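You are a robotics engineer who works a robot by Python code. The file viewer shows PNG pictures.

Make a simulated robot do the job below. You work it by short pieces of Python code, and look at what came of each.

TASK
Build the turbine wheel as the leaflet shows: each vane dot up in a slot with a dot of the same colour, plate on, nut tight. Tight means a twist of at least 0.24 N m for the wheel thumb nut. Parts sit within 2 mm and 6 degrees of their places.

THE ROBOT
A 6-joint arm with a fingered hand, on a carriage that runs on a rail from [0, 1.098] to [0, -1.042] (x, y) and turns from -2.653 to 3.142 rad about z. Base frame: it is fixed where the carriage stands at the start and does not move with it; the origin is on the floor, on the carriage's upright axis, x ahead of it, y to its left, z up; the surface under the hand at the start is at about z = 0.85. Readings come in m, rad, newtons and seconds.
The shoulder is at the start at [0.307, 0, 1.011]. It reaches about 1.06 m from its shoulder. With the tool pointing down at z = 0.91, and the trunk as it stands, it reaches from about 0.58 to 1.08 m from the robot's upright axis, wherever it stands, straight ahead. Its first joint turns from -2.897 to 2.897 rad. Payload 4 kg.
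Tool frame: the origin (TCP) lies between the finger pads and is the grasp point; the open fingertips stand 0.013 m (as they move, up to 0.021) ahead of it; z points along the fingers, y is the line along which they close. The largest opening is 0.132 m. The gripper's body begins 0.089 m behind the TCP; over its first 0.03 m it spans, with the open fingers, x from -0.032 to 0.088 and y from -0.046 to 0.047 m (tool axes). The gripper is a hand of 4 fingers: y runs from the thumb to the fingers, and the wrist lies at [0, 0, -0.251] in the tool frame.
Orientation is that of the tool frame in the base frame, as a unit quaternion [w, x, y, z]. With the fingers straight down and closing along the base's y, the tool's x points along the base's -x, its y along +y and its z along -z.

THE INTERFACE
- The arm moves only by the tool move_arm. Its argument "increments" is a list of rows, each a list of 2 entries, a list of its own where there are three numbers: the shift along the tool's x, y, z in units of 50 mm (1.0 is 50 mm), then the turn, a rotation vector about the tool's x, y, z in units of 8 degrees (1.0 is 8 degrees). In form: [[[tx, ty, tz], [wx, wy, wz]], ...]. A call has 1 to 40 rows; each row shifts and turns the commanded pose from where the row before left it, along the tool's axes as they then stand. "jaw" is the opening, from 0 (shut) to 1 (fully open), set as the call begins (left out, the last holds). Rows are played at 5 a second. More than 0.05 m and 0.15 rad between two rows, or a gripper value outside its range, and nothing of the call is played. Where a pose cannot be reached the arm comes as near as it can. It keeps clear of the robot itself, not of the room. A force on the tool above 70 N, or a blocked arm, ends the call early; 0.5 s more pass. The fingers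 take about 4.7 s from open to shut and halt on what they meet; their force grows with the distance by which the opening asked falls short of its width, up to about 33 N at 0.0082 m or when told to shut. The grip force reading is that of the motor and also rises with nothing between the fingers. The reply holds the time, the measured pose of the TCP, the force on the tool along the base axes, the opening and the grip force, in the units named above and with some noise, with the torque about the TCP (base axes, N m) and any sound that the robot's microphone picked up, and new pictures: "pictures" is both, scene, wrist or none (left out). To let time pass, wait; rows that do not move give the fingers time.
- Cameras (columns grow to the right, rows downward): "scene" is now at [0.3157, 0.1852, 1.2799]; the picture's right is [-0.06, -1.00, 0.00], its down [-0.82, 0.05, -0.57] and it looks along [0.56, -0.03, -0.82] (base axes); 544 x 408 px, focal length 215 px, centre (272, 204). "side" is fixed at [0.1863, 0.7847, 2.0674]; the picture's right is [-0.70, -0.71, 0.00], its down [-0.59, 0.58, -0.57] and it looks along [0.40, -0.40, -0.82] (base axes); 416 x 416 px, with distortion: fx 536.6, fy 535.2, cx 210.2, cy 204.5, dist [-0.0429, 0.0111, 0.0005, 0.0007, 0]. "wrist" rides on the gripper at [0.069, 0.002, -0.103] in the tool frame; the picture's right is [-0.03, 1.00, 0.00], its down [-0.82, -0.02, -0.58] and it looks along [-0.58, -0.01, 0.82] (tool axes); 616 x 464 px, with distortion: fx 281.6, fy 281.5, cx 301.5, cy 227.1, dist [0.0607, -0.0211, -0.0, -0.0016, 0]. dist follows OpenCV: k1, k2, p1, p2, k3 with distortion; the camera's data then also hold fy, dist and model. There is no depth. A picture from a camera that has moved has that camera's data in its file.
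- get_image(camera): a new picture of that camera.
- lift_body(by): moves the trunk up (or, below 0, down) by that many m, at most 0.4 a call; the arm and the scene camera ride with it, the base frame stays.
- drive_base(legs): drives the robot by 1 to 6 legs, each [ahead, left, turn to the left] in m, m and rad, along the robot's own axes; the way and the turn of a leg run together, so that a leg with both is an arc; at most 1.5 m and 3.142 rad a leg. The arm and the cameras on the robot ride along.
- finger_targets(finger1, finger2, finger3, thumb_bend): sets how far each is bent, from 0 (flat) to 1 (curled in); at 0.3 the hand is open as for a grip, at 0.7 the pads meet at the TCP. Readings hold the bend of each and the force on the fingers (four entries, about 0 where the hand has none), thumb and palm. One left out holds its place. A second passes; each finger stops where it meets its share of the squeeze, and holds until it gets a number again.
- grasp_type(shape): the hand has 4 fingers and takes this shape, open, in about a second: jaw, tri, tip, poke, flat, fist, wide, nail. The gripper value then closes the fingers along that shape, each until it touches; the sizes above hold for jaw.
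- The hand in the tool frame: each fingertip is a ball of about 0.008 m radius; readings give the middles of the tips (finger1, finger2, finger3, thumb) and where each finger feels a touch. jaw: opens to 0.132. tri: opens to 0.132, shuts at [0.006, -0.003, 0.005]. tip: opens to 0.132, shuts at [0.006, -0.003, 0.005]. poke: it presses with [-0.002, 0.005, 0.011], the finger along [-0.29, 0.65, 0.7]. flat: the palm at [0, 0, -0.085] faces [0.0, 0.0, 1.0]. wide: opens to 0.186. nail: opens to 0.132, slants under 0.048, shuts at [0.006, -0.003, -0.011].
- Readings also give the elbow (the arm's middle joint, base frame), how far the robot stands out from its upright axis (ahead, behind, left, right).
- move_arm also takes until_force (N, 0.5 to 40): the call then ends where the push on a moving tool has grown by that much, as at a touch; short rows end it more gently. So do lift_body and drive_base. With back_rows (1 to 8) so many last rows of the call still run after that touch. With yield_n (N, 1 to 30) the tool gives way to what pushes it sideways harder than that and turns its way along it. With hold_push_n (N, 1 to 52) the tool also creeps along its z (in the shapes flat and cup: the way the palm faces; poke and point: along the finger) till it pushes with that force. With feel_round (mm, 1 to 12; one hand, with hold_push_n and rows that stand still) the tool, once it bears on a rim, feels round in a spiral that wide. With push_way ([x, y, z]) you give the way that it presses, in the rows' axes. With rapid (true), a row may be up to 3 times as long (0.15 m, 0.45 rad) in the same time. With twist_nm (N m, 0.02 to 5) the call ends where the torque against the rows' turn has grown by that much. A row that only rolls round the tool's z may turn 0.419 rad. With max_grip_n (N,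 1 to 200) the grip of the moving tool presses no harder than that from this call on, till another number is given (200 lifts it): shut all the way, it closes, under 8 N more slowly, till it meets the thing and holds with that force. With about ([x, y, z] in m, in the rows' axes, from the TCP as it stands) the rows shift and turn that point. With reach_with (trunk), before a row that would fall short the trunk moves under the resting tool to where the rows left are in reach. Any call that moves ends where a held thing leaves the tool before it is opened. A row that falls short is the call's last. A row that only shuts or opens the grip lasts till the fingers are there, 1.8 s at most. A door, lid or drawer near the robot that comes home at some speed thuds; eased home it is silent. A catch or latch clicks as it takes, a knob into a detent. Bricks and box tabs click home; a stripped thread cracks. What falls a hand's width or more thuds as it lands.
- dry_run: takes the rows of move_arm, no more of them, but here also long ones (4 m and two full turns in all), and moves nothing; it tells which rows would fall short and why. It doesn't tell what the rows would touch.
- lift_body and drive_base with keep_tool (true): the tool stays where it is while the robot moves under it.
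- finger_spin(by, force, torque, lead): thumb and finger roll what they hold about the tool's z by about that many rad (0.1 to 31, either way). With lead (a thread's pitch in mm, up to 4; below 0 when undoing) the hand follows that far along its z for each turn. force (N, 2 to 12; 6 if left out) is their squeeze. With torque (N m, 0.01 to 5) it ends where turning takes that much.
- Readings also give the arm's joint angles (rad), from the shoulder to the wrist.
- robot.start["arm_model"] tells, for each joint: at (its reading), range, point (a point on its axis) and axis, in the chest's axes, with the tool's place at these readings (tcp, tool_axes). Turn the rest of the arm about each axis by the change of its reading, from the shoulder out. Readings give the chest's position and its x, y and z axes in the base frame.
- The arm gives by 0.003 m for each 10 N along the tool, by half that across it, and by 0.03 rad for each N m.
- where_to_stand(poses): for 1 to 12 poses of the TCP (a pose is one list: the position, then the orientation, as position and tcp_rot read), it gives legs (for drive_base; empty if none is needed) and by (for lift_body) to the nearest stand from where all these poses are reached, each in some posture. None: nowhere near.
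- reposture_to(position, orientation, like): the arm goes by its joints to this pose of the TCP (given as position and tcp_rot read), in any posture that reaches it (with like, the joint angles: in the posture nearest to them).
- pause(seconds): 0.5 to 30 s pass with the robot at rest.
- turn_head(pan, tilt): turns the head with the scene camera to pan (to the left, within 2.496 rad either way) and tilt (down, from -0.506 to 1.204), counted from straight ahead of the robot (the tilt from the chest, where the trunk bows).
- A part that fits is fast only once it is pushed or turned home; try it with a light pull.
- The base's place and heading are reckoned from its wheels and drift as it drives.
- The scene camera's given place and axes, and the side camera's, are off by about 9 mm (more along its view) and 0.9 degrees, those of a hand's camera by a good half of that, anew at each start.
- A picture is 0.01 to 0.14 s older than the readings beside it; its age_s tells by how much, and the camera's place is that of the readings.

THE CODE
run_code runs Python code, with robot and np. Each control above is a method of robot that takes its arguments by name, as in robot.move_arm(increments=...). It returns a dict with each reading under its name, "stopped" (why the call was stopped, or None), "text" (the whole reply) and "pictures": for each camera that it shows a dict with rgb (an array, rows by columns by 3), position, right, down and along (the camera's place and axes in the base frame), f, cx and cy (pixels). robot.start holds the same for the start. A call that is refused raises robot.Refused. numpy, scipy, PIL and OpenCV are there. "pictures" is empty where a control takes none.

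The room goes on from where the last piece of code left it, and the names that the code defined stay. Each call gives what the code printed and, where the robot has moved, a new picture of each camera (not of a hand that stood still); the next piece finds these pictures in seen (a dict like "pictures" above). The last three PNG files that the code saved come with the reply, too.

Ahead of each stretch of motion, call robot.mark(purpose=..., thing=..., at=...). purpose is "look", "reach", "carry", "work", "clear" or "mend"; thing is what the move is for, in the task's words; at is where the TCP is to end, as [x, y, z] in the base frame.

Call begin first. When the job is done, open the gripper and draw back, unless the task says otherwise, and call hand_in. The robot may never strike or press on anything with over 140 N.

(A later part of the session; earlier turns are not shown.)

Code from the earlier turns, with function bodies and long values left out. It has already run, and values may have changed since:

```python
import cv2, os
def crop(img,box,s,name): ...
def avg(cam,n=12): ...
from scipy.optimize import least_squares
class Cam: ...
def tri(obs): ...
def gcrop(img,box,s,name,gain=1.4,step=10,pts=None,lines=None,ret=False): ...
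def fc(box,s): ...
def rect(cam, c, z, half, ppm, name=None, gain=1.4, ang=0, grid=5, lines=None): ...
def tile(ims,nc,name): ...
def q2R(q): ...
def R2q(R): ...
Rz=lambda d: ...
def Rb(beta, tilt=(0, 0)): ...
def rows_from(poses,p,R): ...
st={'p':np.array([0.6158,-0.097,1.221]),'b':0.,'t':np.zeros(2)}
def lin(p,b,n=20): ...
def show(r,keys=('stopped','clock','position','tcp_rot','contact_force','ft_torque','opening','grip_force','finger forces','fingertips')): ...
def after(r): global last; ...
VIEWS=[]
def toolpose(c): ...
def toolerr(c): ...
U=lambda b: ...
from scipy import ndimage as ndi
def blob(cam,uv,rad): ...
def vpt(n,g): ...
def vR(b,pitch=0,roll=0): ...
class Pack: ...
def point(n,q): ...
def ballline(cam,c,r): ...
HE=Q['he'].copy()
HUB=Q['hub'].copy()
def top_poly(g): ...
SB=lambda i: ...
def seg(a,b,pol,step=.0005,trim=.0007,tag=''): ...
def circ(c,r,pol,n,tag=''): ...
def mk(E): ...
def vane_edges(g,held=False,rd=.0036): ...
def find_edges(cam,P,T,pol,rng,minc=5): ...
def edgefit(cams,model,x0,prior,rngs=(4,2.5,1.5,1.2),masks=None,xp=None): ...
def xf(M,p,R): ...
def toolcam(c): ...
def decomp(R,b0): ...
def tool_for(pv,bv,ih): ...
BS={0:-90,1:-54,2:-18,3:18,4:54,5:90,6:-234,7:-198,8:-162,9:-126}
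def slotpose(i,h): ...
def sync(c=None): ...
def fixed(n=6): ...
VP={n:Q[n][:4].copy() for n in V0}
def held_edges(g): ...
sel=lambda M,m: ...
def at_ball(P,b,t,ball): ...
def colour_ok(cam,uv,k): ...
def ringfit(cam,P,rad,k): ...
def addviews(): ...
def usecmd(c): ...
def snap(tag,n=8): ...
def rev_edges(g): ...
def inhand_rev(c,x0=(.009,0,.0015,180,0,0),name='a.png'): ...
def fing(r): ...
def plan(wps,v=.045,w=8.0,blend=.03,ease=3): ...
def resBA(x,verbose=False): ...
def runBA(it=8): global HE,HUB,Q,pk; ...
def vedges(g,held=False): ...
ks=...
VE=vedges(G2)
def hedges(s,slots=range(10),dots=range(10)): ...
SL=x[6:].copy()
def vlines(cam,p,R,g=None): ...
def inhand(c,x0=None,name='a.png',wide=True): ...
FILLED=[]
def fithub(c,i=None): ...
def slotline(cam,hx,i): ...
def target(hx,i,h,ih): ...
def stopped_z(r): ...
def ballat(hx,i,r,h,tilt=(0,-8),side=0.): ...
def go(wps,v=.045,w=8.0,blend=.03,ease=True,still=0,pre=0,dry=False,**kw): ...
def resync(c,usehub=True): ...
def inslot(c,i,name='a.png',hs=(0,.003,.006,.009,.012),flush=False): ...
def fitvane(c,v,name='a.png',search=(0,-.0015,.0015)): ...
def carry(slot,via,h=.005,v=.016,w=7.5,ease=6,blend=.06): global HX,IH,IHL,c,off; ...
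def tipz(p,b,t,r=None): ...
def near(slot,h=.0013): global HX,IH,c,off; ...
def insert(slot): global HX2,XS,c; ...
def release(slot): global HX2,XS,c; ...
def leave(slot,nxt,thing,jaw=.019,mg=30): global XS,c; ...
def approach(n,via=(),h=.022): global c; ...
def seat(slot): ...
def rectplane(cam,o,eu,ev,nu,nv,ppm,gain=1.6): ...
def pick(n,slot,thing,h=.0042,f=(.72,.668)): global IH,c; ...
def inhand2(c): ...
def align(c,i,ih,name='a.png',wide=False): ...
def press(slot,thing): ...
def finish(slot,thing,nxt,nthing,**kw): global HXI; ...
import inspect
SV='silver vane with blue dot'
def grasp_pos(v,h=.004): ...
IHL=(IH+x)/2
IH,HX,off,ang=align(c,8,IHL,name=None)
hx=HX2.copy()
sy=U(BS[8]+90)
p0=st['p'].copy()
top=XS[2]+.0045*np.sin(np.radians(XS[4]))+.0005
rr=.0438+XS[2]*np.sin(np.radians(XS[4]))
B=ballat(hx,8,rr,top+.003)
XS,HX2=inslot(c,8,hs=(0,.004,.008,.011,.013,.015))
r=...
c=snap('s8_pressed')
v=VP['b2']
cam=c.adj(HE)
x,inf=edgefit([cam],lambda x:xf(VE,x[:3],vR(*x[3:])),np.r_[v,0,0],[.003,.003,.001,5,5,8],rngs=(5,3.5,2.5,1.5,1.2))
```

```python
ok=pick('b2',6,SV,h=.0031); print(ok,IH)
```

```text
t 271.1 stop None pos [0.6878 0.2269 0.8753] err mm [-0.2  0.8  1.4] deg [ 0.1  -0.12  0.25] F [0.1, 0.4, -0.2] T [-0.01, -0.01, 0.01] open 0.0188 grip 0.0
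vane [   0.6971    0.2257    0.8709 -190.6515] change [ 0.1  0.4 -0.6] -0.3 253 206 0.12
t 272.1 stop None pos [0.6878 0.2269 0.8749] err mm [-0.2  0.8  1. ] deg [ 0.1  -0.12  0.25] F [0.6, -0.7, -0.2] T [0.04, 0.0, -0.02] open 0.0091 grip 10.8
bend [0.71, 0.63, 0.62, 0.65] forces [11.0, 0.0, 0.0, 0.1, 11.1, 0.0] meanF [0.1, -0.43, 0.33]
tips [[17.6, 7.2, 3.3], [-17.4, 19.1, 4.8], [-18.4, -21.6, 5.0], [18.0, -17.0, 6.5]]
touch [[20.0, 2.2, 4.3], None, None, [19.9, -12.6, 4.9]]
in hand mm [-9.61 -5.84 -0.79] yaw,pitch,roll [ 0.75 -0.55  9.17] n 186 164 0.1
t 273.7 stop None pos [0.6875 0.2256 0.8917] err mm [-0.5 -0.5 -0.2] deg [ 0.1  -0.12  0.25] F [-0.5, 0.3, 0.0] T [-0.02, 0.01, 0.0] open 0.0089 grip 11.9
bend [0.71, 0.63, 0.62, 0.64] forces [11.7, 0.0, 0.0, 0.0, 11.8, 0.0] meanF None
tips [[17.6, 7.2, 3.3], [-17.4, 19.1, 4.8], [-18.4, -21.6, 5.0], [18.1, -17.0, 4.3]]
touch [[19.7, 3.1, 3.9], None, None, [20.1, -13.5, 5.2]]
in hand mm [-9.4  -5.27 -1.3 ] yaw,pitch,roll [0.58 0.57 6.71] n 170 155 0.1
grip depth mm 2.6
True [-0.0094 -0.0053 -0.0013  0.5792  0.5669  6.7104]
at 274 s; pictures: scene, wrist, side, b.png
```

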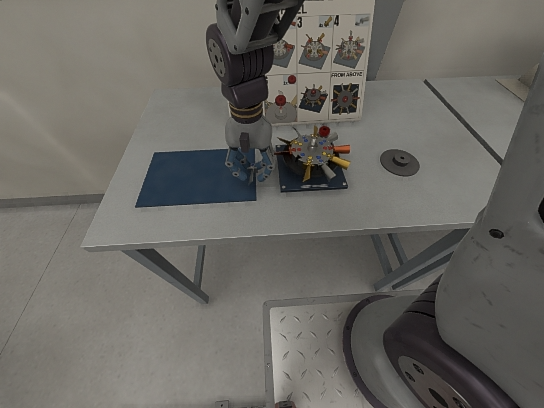

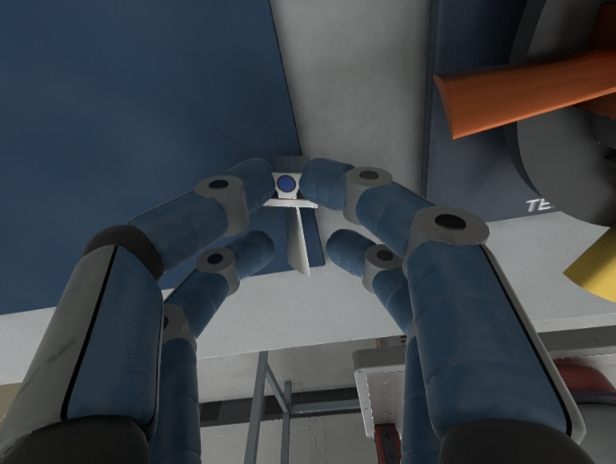

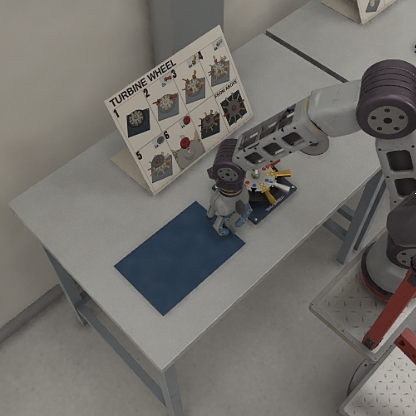

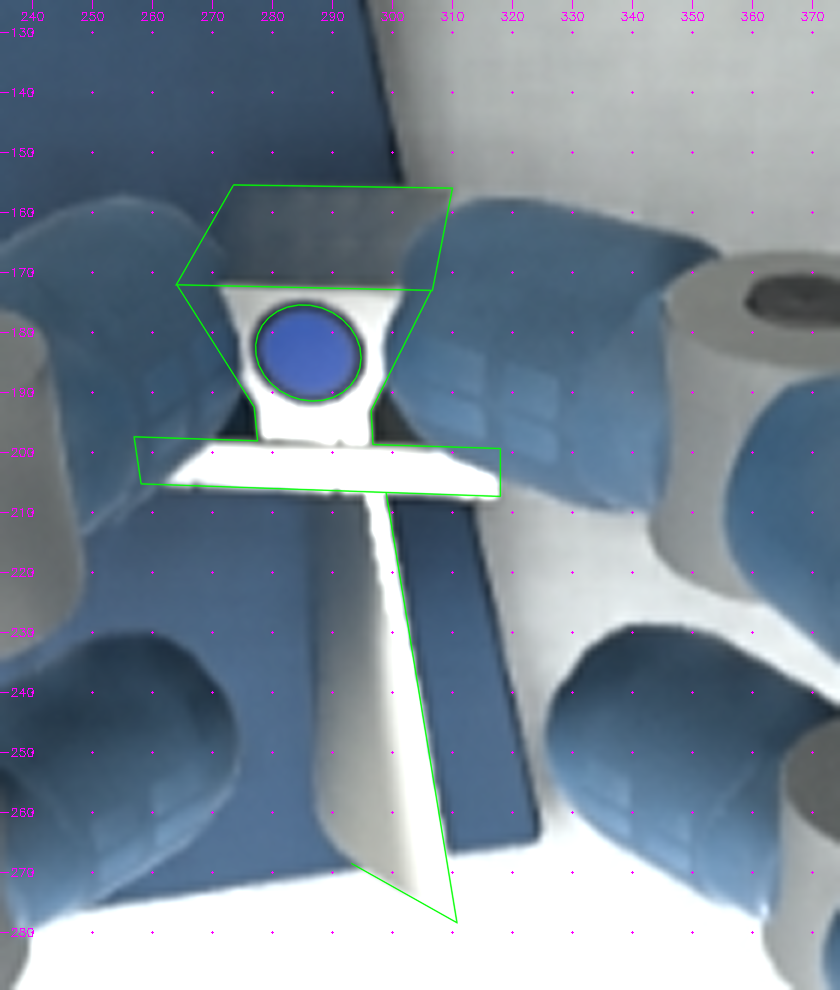

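```python
T=target(HUB,6,.005,IH); print(T)
carry(6,[[st['p'][0],st['p'][1]-.004,0.954],[T[0][0],T[0][1]+.005,0.962]],blend=.04,v=.013,ease=5)
print(inhand(c,IH,name=None))
```

```text
(array([0.6887, 0.1263, 0.9367]), np.float64(-234.49592367456242), array([ 6.7045, -0.6321]))
every row is in reach 17
t 277.5 stop None pos [0.6881 0.1262 0.9369] err mm [-0.6 -0.1  0.2] deg [-0.17 -0.2   0.12] F [-0.3, 0.1, -0.8] T [-0.03, 0.02, 0.02] open 0.0089 grip 11.9
bend [0.71, 0.63, 0.62, 0.64] forces [11.9, 0.0, 0.0, 0.0, 11.8, 0.1] meanF None
tips [[17.6, 7.2, 3.3], [-17.4, 19.1, 4.8], [-18.4, -21.6, 5.0], [18.1, -17.0, 4.3]]
touch [[19.3, 2.8, 4.6], None, None, [20.4, -13.2, 4.6]]
in hand mm [-9.46 -5.21 -1.24] ypr [0.46 1.04 6.68] n 152 97 {'dot': -0.09, 'bot': 0.11, 'btip': -0.17, 'back': -0.37}
hub off mm [-0.56  0.38 -1.2 ] yaw,tilt [ 0.01 -0.01 -0.01] 165 152
root bottom against slot: radial, side, height mm [-0.83 -0.12  6.33] yaw,pitch,roll [-0.13  0.45 -0.02]
in hand mm [-9.58 -5.2  -0.95] yaw,pitch,roll [0.42 1.18 5.58] n 183 141 0.19
[-0.0096 -0.0052 -0.0009  0.4219  1.1791  5.5823]
at 278 s; pictures: scene, wrist, side, a.png
```

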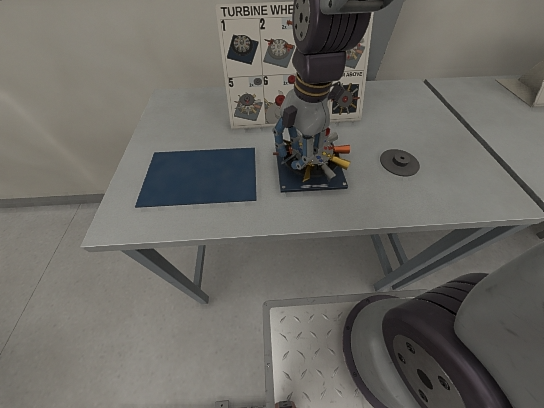

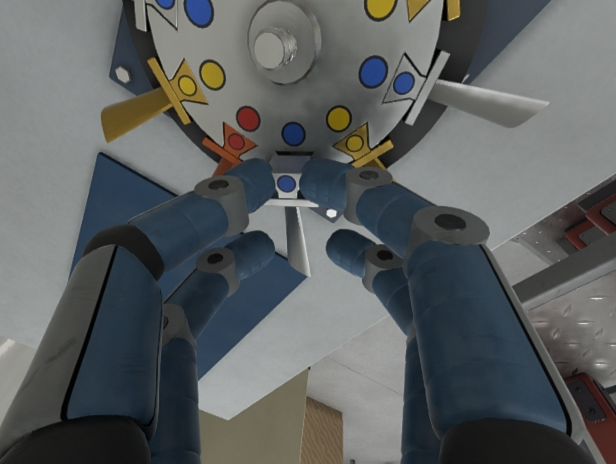

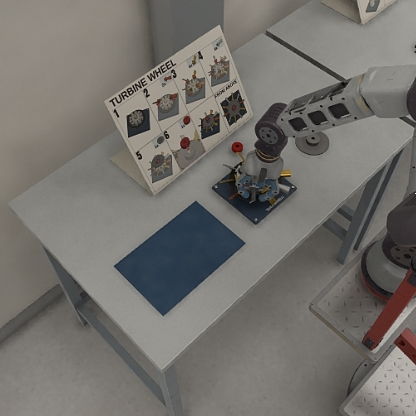

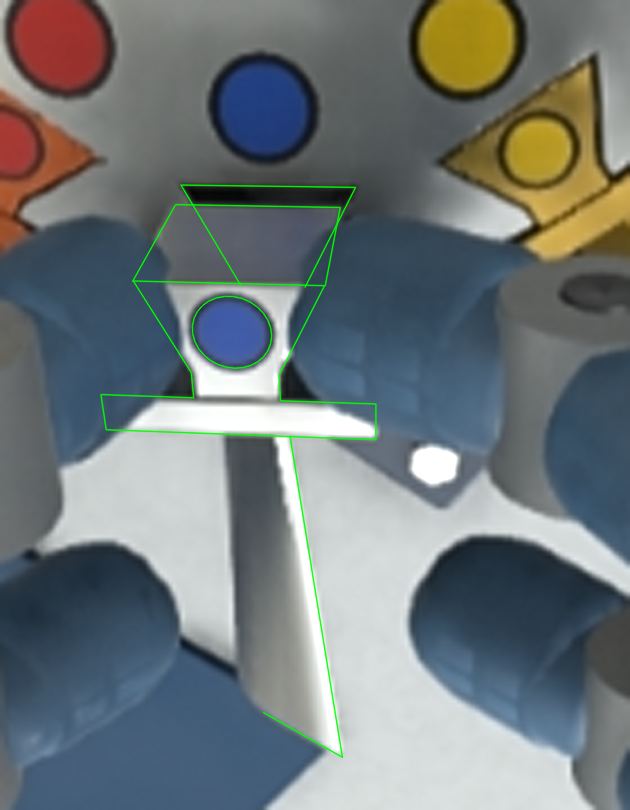

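```python
def insert(slot,cap=.0047):
    global c,XS,HX2
    d=.7*(-(off[0]-.00015)*U(BS[slot])-off[1]*U(BS[slot]+90))
    p1=st['p']+d-[0,0,max(0,off[2]-.0006)]; p2=p1-[0,0,min(cap+min(.0006,off[2]),tipz(p1,st['b'],st['t'])-HX[2]-.0002)]
    print('planned depth',(st['p'][2]-p2[2]-off[2])*1000)
    r=go([(p1,st['b']),(p2,st['b'])],v=.002,ease=2,blend=.0003,until_force=3.5); fing(r)
    c=snap('s%d_in'%slot); XS,HX2=inslot(c,slot,hs=(.011,.014,.017))
IHL=IHL+[-.0001,0,.0003,0,.3,-.4]; IH,HX,off,ang=align(c,6,IHL,name=None)
print(seat(6))
```

```text
in hand mm [-9.57 -5.19 -0.98] ypr [0.5  1.12 6.22] n 148 100 {'dot': -0.05, 'bot': 0.1, 'btip': -0.09, 'back': -0.31}
hub off mm [-0.56  0.38 -1.2 ] yaw,tilt [ 0.01 -0.01 -0.01] 165 152
root bottom against slot: radial, side, height mm [-0.97 -0.2   6.61] yaw,pitch,roll [-0.11  0.53 -0.49]
t 278.5 stop None pos [0.6887 0.1266 0.9313] err mm [ 0.7 -0.4 -0.3] deg [-0.05 -0.4  -0.11] F [1.0, -0.1, -1.2] T [0.01, -0.01, 0.02] open 0.0089 grip 12.4
in hand mm [-9.46 -5.17 -1.05] ypr [0.68 0.94 5.93] n 151 129 {'dot': -0.1, 'bot': 0.0, 'btip': 0.0, 'back': -0.17}
hub off mm [-0.7   0.37 -0.59] yaw,tilt [ 0.04 -0.09 -0.03] 161 136
root bottom against slot: radial, side, height mm [ 0.23 -0.27  0.65] yaw,pitch,roll [ 0.17 -0.24 -0.24]
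planned depth 4.7000000000000055
t 279.7 stop None pos [0.687  0.1268 0.9276] err mm [-0.9 -0.1  1.3] deg [-0.01 -0.3   0.05] F [1.4, 0.2, -0.6] T [-0.02, 0.04, 0.0] open 0.0089 grip 11.9
bend [0.71, 0.63, 0.62, 0.64] forces [11.6, 0.0, 0.0, 0.0, 11.8, 0.0] meanF None
tips [[17.6, 7.2, 3.3], [-17.4, 19.1, 4.8], [-18.4, -21.6, 5.0], [18.1, -17.0, 4.3]]
touch [[19.9, 3.4, 3.9], None, None, [20.2, -13.3, 4.9]]
hub off mm [-0.38  0.22 -1.72] yaw,tilt [-0.04 -0.13 -0.05] 161 129
slot 6 radial, side, proud mm [ 0.04  0.24 12.87] yaw,pitch,roll [-0.3  3.3  0.6] 142 122
True
at 280 s; pictures: scene, wrist, side, b.png, a.png
```

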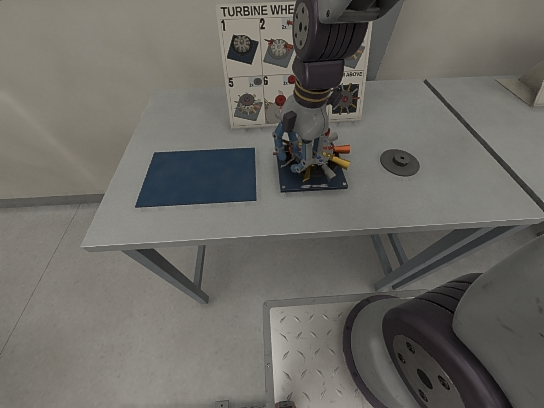

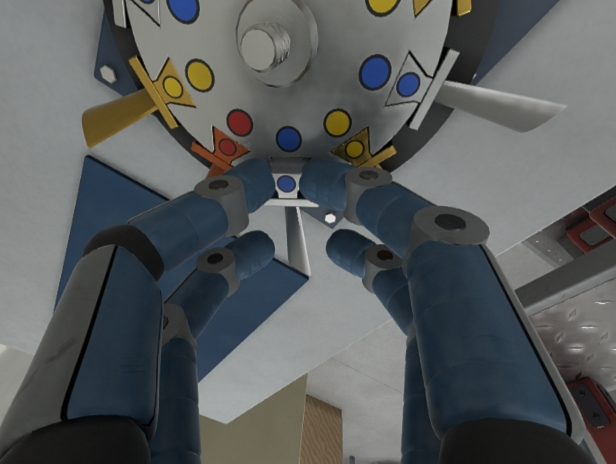

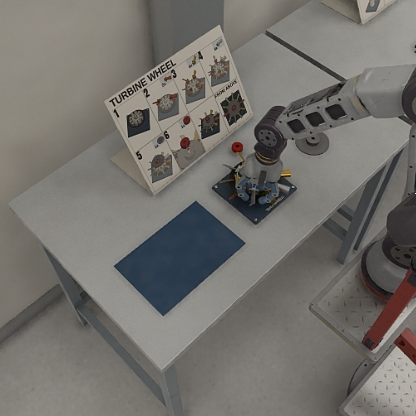

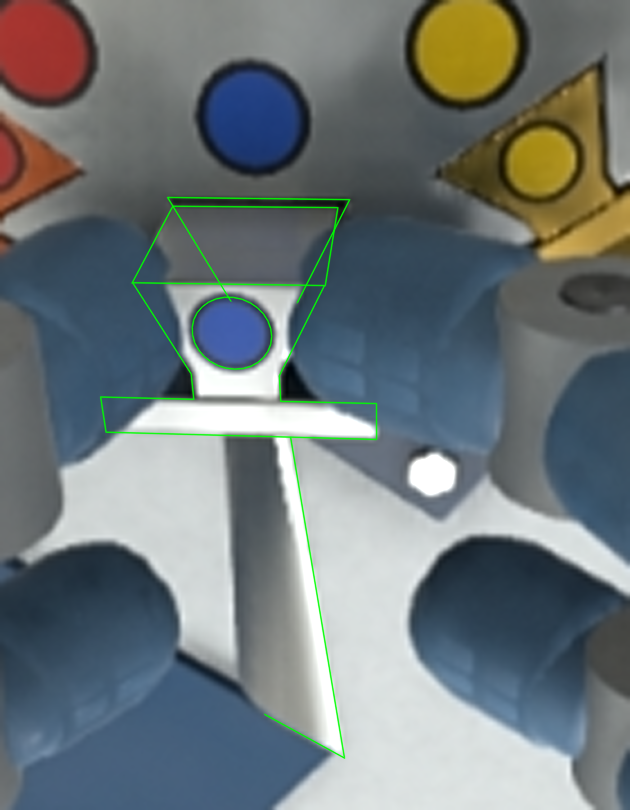

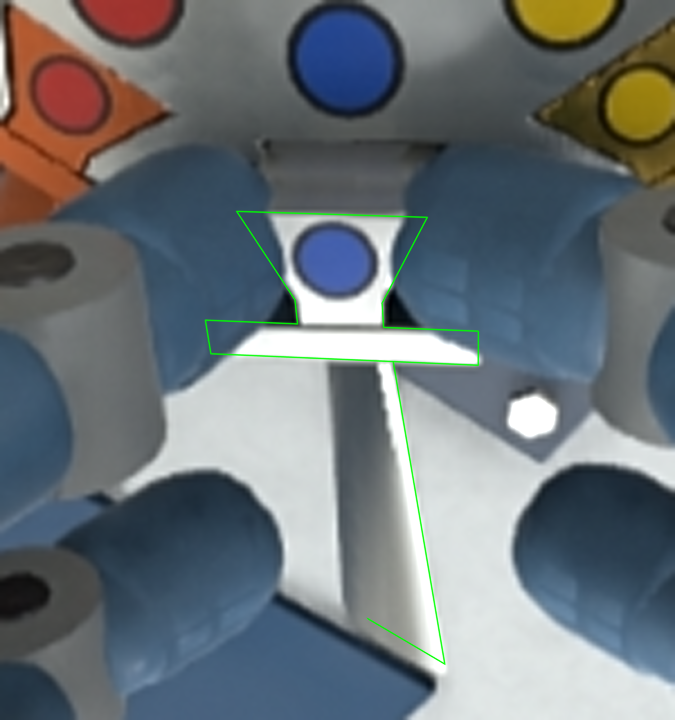

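```python
PL=np.array([0.7282,-0.1736,0.8692])
res=finish(6,SV,PL,'plate',jaw=.04); print(res,FILLED)
```

```text
t 281.0 stop None pos [0.6853 0.1268 0.9293] err mm [-2.6 -0.1  3. ] deg [-0.16 -0.35 -0.06] F [-2.5, -1.4, 4.4] T [-0.1, 0.01, -0.05] open 0.0143 grip 3.2
bend [0.7, 0.63, 0.62, 0.62] forces [5.5, 0.0, 0.0, 0.1, 0.3, 0.0] meanF [-0.4, -0.27, 1.49]
tips [[18.1, 6.7, 5.4], [-17.4, 19.1, 4.8], [-18.4, -21.6, 5.0], [18.3, -21.1, 5.1]]
touch [[21.7, 6.1, 11.7], None, None, None]
pose differs (array([-0.07, -0.82,  3.39]), array([-0.12, -0.44, -0.09]))
hub off mm [ 0.3   0.92 -3.25] yaw,tilt [ 0.07 -0.09 -0.02] 164 138
slot 6 radial, side, proud mm [ 1.29 -0.04  9.27] yaw,pitch,roll [1.2 8.3 3.4] 193 155
t 282.1 stop None pos [0.6938 0.127  0.9427] err mm [-0.4 -0.3  0.1] deg [-0.07 -0.51  0.18] F [0.9, 1.0, -0.9] T [0.02, 0.02, 0.02] open 0.02 grip 0.1
t 284.9 stop None pos [0.6947 0.1259 0.9305] err mm [-0.3 -0.3  2.5] deg [-0.17 -0.71  0.18] F [-0.4, -0.4, 4.2] T [-0.06, -0.08, 0.0] open 0.0 grip 11.9
t 286.2 stop None pos [0.6946 0.1228 0.9529] err mm [-0.8  0.6  0.9] deg [ 0.2  -0.15  0.2 ] F [0.0, -0.2, 0.1] T [0.02, 0.0, -0.03] open 0.04 grip 0.0
hub off mm [-0.54  0.46  0.21] yaw,tilt [ 0.11 -0.03 -0.05] 167 156
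resync [-0.3  0.2  0.7] 0.17 [ 0.23 -0.13]
hub off mm [-0.16  0.14  0.07] yaw,tilt [ 0.11 -0.03 -0.06] 167 156
slot 6 radial, side, proud mm [ 0.32 -0.23 -1.83] yaw,pitch,roll [-0.  -0.5  0.7] 142 127
True [5, 0, 7, 9, 4, 2, 3, 1, 8, 6]
at 286 s; pictures: scene, wrist, side, a.png, c.png
```

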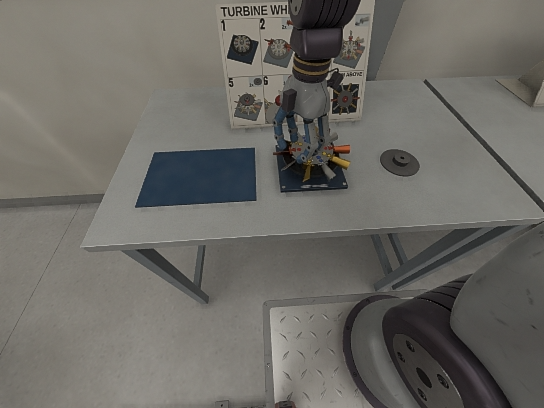

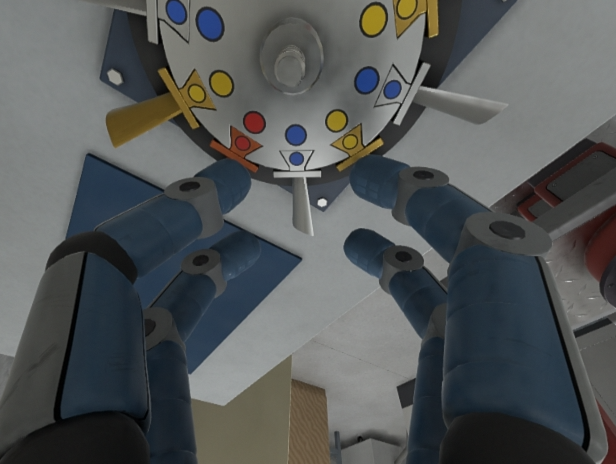

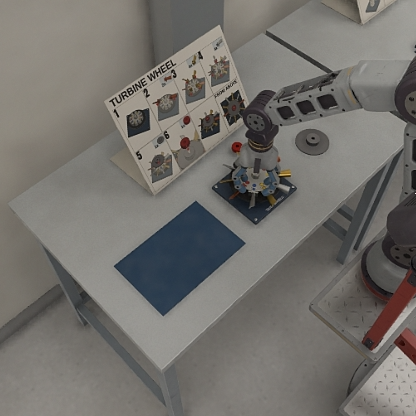

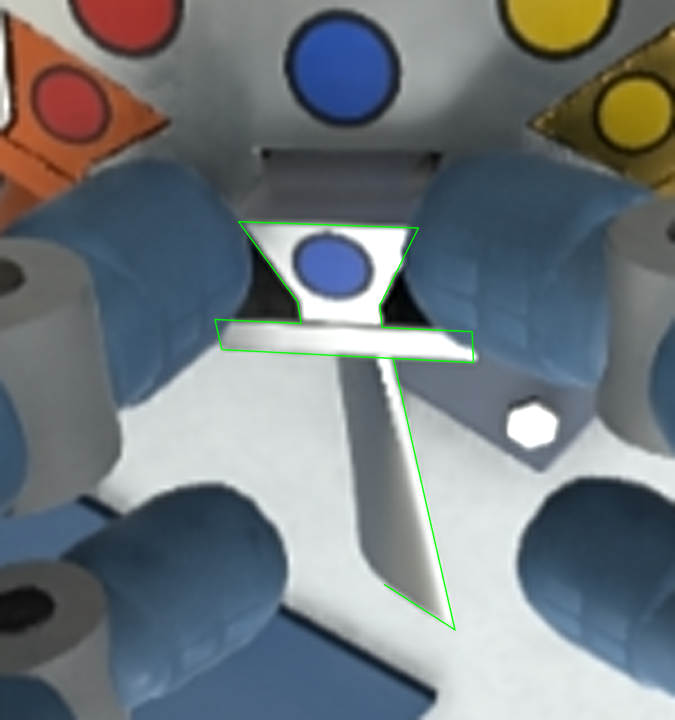

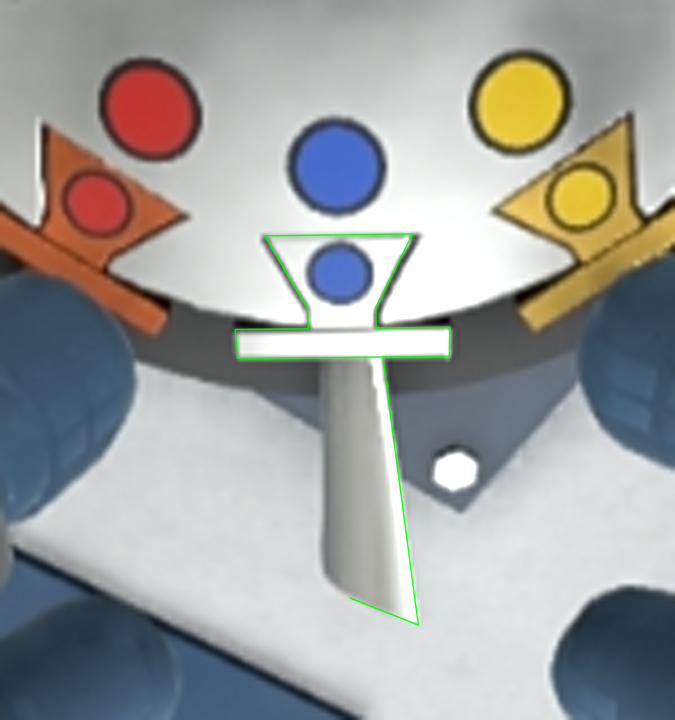

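```python
def crops(P,R,name,minang=0,maxn=12,nc=4,maxd=.3):
    out=[];seenp=[]
    for i,k in enumerate(VIEWS):
        cam=k.adj(HE); d=P-cam.pos; L=np.linalg.norm(d)
        if L>maxd or any(np.linalg.norm(cam.pos-q)<.03 for q in seenp): continue
        u=cam.proj(P)[0]; ang=np.degrees(np.arccos(-d[2]/L))
        if cam.ray(u)[0]@d/L<.999 or not(15<u[0]<600 and 15<u[1]<450) or ang<minang: continue
        if u[1]>200 and 40<u[0]<570 and not 215<u[0]<400: continue
        seenp.append(cam.pos); w=int(R/L*380)
        im=cv2.getRectSubPix(np.asarray(k.rgb,np.float32),(2*w,2*w),(float(u[0]),float(u[1])))
        im=np.clip(cv2.resize(im*1.6,(300,300),interpolation=cv2.INTER_CUBIC),0,255).astype(np.uint8)
        cv2.putText(im,'%d %s %d'%(i,k.tag,ang),(4,14),0,.5,(0,255,0),1); out.append(im)
    print(name,len(out))
    if out: tile(out[:maxn],nc,name)
crops(HUB[:3]+[0,0,.017],.028,'a.png',minang=14)
crops(PL-[0,0,.008],.055,'b.png',maxd=.4)
NUT=np.array([0.8634,0.0094,0.8707])
crops(NUT-[0,0,.009],.025,'c.png')
```

```text
a.png 3
b.png 1
c.png 1
at 286 s; pictures: a.png, b.png, c.png
```

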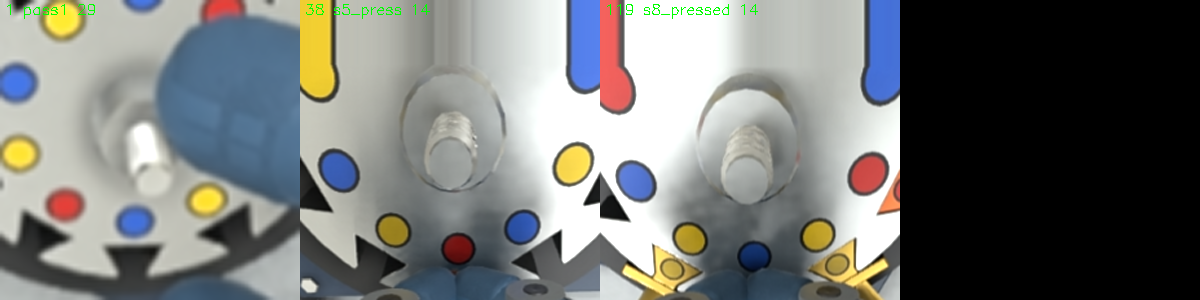

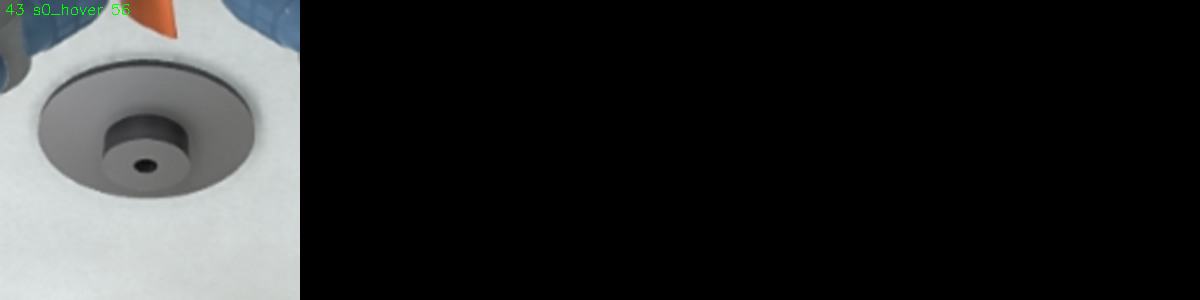

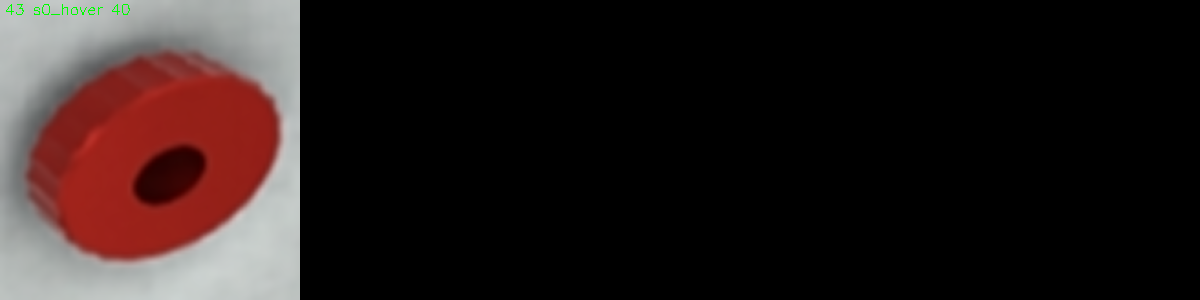

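```python
def VV(tag): return [k for k in VIEWS if k.tag==tag][-1]
def ring(cam,p,r,R=np.eye(3)):
    t=np.linspace(0,2*np.pi,73); return cam.proj(np.array(p)+r*np.c_[np.cos(t),np.sin(t),0*t]@R.T)
k=VV('s0_hover'); cam=k.adj(HE); u=cam.proj(PL)[0]
a=gcrop(k.rgb,(u[0]-70,u[1]-70,u[0]+70,u[1]+30),7,'a.png',gain=1.7,ret=True)
ims=[]
for t in ('s0_hover','s4_hover','s4_done','s2_rel'):
    k=VV(t); cam=k.adj(HE); u=cam.proj(NUT)[0]
    ims.append(gcrop(k.rgb,(u[0]-45,u[1]-45,u[0]+50,u[1]+40),5,None,gain=1.9,step=0,lines=[ring(cam,NUT,.015),ring(cam,NUT,.0045),ring(cam,NUT-[0,0,.013],.015)],ret=True))
tile(ims,2,'b.png')
k=VV('s3_hover'); gcrop(k.rgb,(195,270,410,464),5,'c.png',gain=1.9,step=0)
```

```text
at 286 s; pictures: a.png, b.png, c.png
```

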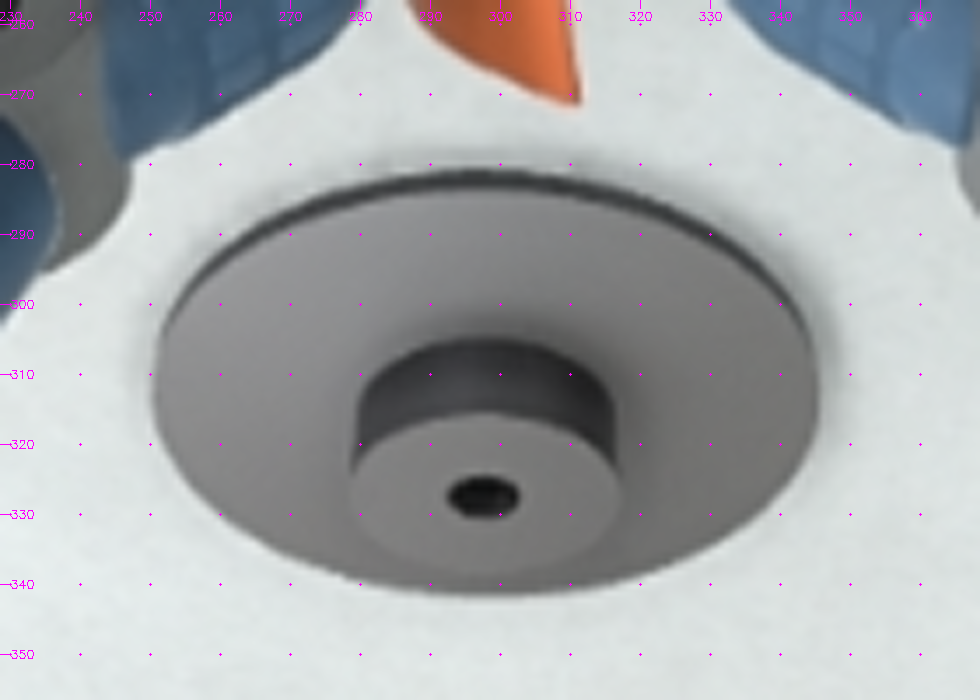

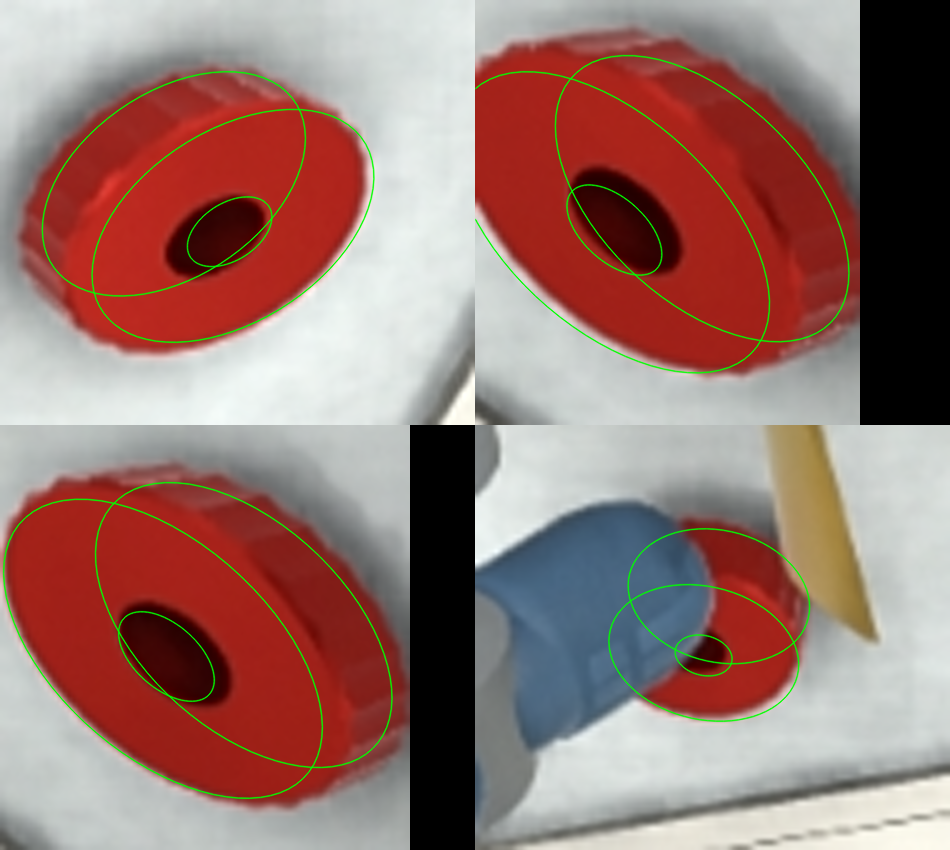

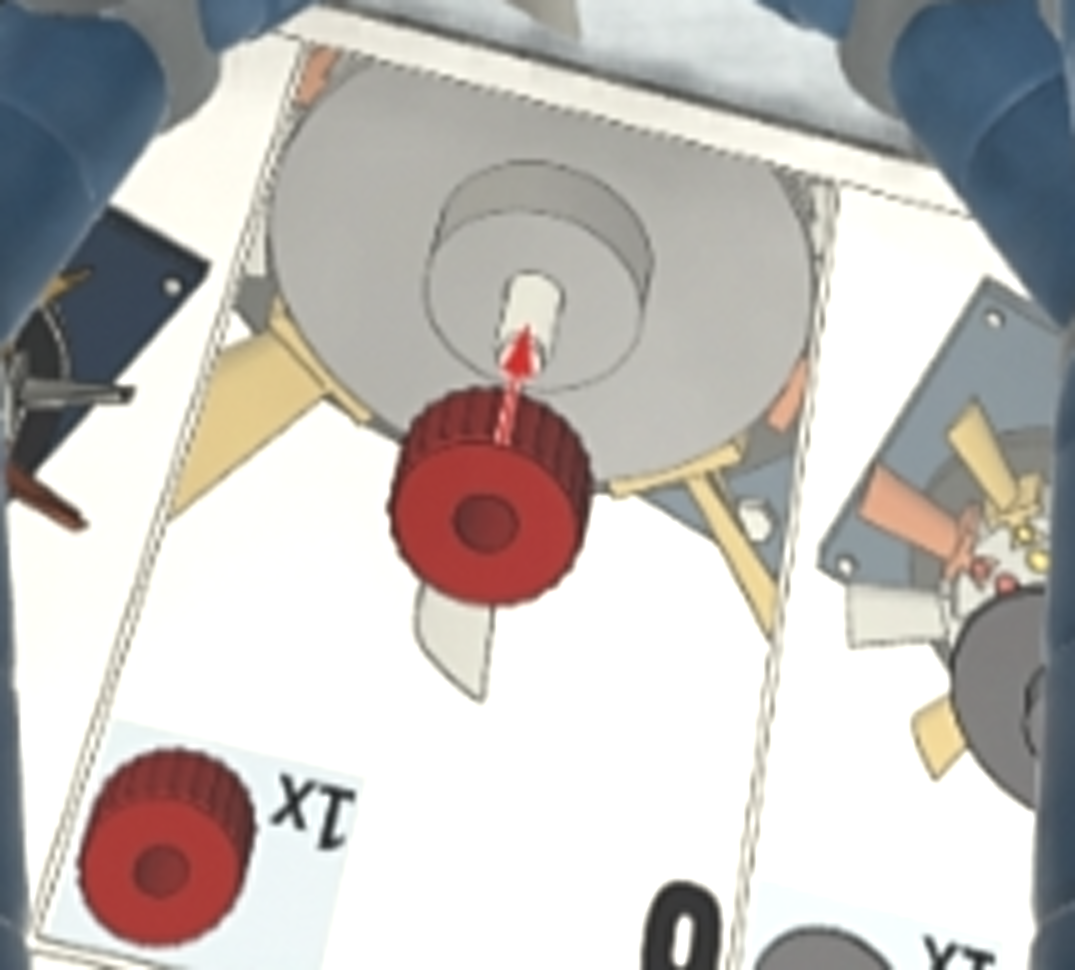

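```python
def arc(r,z,a0,a1,n,pol=0,tag=''):
    return [(np.array([r*np.cos(t),r*np.sin(t),z]),np.array([-np.sin(t),np.cos(t),0]),pol,tag) for t in np.radians(np.linspace(a0,a1,n,endpoint=(a1-a0)<359))]
def head(cam,p): d=cam.pos-p; return np.degrees(np.arctan2(d[1],d[0]))
def mfit(cams,model,x0,prior,rngs=(5,3,2,1.5,1.2),masks=None,minc=3):
    x=np.array(x0,float); xp=x.copy(); prior=np.array(prior,float)
    for rng in rngs:
        F=[]
        for i,cam in enumerate(cams):
            M=model(x,i); q,n,ok,m=find_edges(cam,M['P'],M['T'],M['pol'],rng,minc)
            if masks is not None:
                u=np.round(cam.proj(M['P'])).astype(int); ok&=masks[i][np.clip(u[:,1],0,463),np.clip(u[:,0],0,615)]
            F.append((q,n,ok,np.minimum(1,m/10),M['tag']))
        rs=lambda x:np.concatenate([(((cam.proj(model(x,i)['P'])-f[0])*f[1]).sum(1)*f[3])[f[2]]/.25 for i,(cam,f) in enumerate(zip(cams,F))])
        k=max(1,rng*.8)
        def rr(x):
            e=rs(x); return np.r_[np.sign(e)*k*np.sqrt(np.log1p((e/k)**2)),(x-xp)/prior]
        s=least_squares(rr,x,x_scale=prior); x=s.x
    e=rs(x)*.25; tags=np.concatenate([f[4][f[2]] for f in F])
    return x,dict(n=len(e),inl=int((abs(e)<.4).sum()),by={str(t):(round(float(np.median(e[tags==t])),2),int((tags==t).sum())) for t in set(tags)})
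def nofing(k):
    im=np.asarray(k.rgb,np.float32); m=(im[...,2]>im[...,0]*1.3+3)
    return ~ndi.binary_dilation(ndi.binary_opening(m,iterations=1),iterations=3)
def hubcam(k):
    cam=k.adj(HE); M=hedges(SL,[])
    x,inf=edgefit([cam],lambda x:xf(M,x[:3],vR(*x[3:6])),np.r_[HUB[:4],0,0],[.002,.002,.002,1,.15,.15],rngs=(6,4,2.5,1.5,1.2))
    D=vR(HUB[3])@vR(*x[3:]).T; cam=cam.copy(); cam.pos=HUB[:3]+D@(cam.pos-x[:3]); cam.R=D@cam.R; return cam
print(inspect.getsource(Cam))
ks=[VV(t) for t in ('s0_hover','s4_hover','s4_done','s2_rel')]; cams=[hubcam(k) for k in ks]
def nutm(x,i):
    h=head(cams[i],NUT)
    return xf(mk(arc(x[4],0,0,360,30,0,'hole')+arc(x[3],0,h+100,h+260,40,0,'top')+arc(x[3],-x[5],h-70,h+70,40,0,'bot')),x[:3],np.eye(3))
xn,inf=mfit(cams,nutm,np.r_[NUT+[-.001,0,0],.0158,.005,.013],[.005]*6,masks=[nofing(k) for k in ks]); print('nut',xn,inf)
ks=[VV(t) for t in ('s0_hover','s0_done')]; cams=[hubcam(k) for k in ks]
def plm(x,i):
    h=head(cams[i],PL); R,t,rb,H,rh=x[3:]
    return xf(mk(arc(rh,H,0,360,20,0,'hole')+arc(rb,H,h-80,h+80,30,0,'btop')+arc(rb,t,h-70,h+70,30,0,'bfoot')+arc(R,t,h+100,h+260,50,0,'far')+arc(R,t,h-40,h+40,25,0,'ntop')+arc(R,0,h-40,h+40,25,0,'nbot')),x[:3],np.eye(3))
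k0=cams[0]; print([k0.onz(u,z) for u,z in (((297.5,280.8),.851),((297.5,341.7),.854),((250.3,312),.854),((345.6,312),.854))])
p0=(k0.onz((297.5,280.8),.851)+k0.onz((297.5,341.7),.854)).ravel()/2
xp_,inf=mfit(cams,plm,np.r_[p0[:2],.851,.05,.0035,.019,.018,.005],[.005,.005,.0003,.005,.002,.003,.005,.002],rngs=(3,2,1.5,1.2)); print('plate',xp_,inf)
u=k0.proj(PL)[0]; x=xp_
gcrop(k0.rgb,(u[0]-70,u[1]-70,u[0]+70,u[1]+30),6,'a.png',gain=1.7,step=0,lines=[ring(k0,x[:3]+[0,0,z],r) for r,z in ((x[3],0),(x[3],x[4]),(x[5],x[4]),(x[5],x[6]),(x[7],x[6]))])
```

```text
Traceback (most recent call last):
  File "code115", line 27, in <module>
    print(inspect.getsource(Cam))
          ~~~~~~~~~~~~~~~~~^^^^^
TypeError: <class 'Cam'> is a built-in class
at 286 s; pictures: none, as the robot has not moved
```

```python
ks=[VV(t) for t in ('s0_hover','s4_hover','s4_done','s2_rel')]; cams=[hubcam(k) for k in ks]
def nutm(x,i):
    h=head(cams[i],NUT)
    return xf(mk(arc(x[4],0,0,360,30,0,'hole')+arc(x[3],0,h+100,h+260,40,0,'top')+arc(x[3],-x[5],h-70,h+70,40,0,'bot')),x[:3],np.eye(3))
xn,inf=mfit(cams,nutm,np.r_[NUT+[-.001,0,0],.0158,.005,.013],[.005]*6,masks=[nofing(k) for k in ks]); print('nut',xn,inf)
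ks=[VV(t) for t in ('s0_hover','s0_done')]; cams=[hubcam(k) for k in ks]
def plm(x,i):
    h=head(cams[i],PL); R,t,rb,H,rh=x[3:]
    return xf(mk(arc(rh,H,0,360,20,0,'hole')+arc(rb,H,h-80,h+80,30,0,'btop')+arc(rb,t,h-70,h+70,30,0,'bfoot')+arc(R,t,h+100,h+260,50,0,'far')+arc(R,t,h-40,h+40,25,0,'ntop')+arc(R,0,h-40,h+40,25,0,'nbot')),x[:3],np.eye(3))
k0=cams[0]; print([k0.onz(u,z) for u,z in (((297.5,280.8),.851),((297.5,341.7),.854),((250.3,312),.854),((345.6,312),.854))])
p0=(k0.onz((297.5,280.8),.851)+k0.onz((297.5,341.7),.854)).ravel()/2
xp_,inf=mfit(cams,plm,np.r_[p0[:2],.851,.05,.0035,.019,.018,.005],[.005,.005,.0003,.005,.002,.003,.005,.002],rngs=(3,2,1.5,1.2)); print('plate',xp_,inf)
u=k0.proj(PL)[0]; x=xp_
gcrop(k0.rgb,(u[0]-70,u[1]-70,u[0]+70,u[1]+30),6,'a.png',gain=1.7,step=0,lines=[ring(k0,x[:3]+[0,0,z],r) for r,z in ((x[3],0),(x[3],x[4]),(x[5],x[4]),(x[5],x[6]),(x[7],x[6]))])
```

```text
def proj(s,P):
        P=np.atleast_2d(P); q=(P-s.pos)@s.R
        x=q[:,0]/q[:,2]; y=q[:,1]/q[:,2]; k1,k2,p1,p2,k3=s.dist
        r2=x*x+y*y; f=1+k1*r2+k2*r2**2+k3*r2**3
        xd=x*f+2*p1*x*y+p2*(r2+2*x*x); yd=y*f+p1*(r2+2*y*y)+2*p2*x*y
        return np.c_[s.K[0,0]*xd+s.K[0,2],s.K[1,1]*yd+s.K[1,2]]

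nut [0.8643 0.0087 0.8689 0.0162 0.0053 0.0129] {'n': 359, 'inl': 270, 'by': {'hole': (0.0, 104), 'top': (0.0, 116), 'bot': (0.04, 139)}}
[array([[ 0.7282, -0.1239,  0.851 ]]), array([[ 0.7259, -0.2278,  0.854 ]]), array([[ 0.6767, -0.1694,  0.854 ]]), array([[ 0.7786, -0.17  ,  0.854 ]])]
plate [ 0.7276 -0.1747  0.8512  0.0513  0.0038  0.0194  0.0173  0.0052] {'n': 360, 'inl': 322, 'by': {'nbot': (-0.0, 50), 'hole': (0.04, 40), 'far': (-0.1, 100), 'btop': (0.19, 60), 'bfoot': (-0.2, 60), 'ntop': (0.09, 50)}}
at 286 s; pictures: a.png
```

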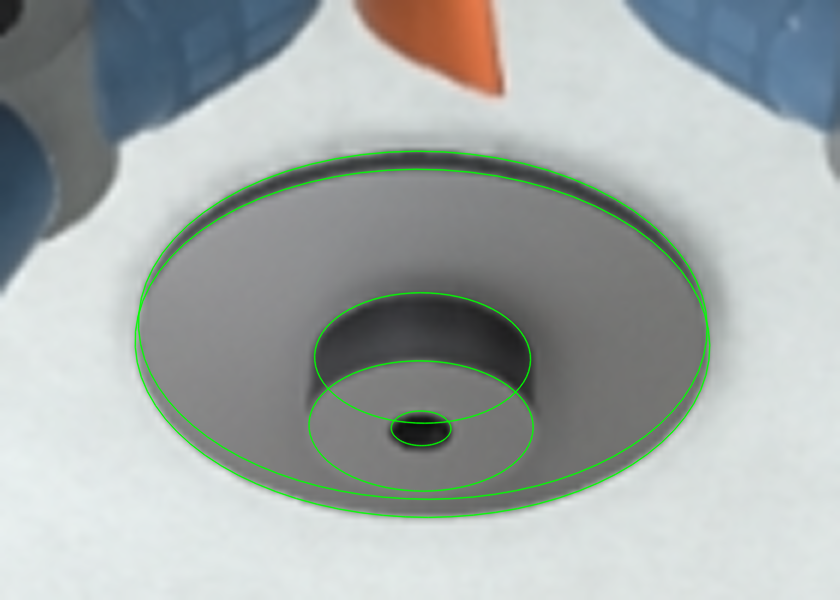

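```python
PD=xp_.copy(); ND=xn.copy()
ks=[VV(t) for t in ('s8_pressed','s5_press','s2_in','s3_in','s6_in','s4_in','s1_in','s8_up','s6_done')]; cams=[hubcam(k) for k in ks]
def postm(x,i):
    h=head(cams[i],HUB[:3]); 
    E=arc(x[2],x[3],0,360,30,0,'ptop')+arc(x[4],x[5],h-140,h+140,40,0,'btop')
    if i<2: E+=arc(x[6],0,h-60,h+60,20,0,'bfoot')
    return xf(mk(E),HUB[:3]+[x[0],x[1],0],np.eye(3))
best=None
for hb in (.004,.006,.008,.010):
  for hp in (.031,.034):
    x,inf=mfit(cams,postm,[0,0,.004,hp,.0115,hb,.0115],[.001,.001,.002,.005,.002,.005,.002])
    if best is None or inf['inl']>best[1]['inl']: best=(x,inf)
x,inf=best; print(x,inf); POST=x.copy()
ims=[]
for cam in cams[:6]:
    u=cam.proj(HUB[:3]+[0,0,.015])[0]; o=HUB[:3]+[x[0],x[1],0]
    ims.append(gcrop(cam.rgb,(u[0]-50,0,u[0]+50,100),4,None,gain=1.3,step=0,lines=[ring(cam,o+[0,0,z],r) for r,z in ((x[2],x[3]),(x[4],x[5]),(x[6],0))],ret=True))
tile(ims,3,'a.png')
ims=[gcrop(cams[i].rgb,(235,0,325,90),6,None,gain=1.3,step=0,ret=True) for i in (0,1,2,4)]
tile(ims,2,'b.png')
```

```text
[0.     0.     0.004  0.0334 0.011  0.0133 0.012 ] {'n': 568, 'inl': 370, 'by': {'btop': (-0.0, 295), 'bfoot': (-0.06, 27), 'ptop': (0.03, 246)}}
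at 286 s; pictures: a.png, b.png
```

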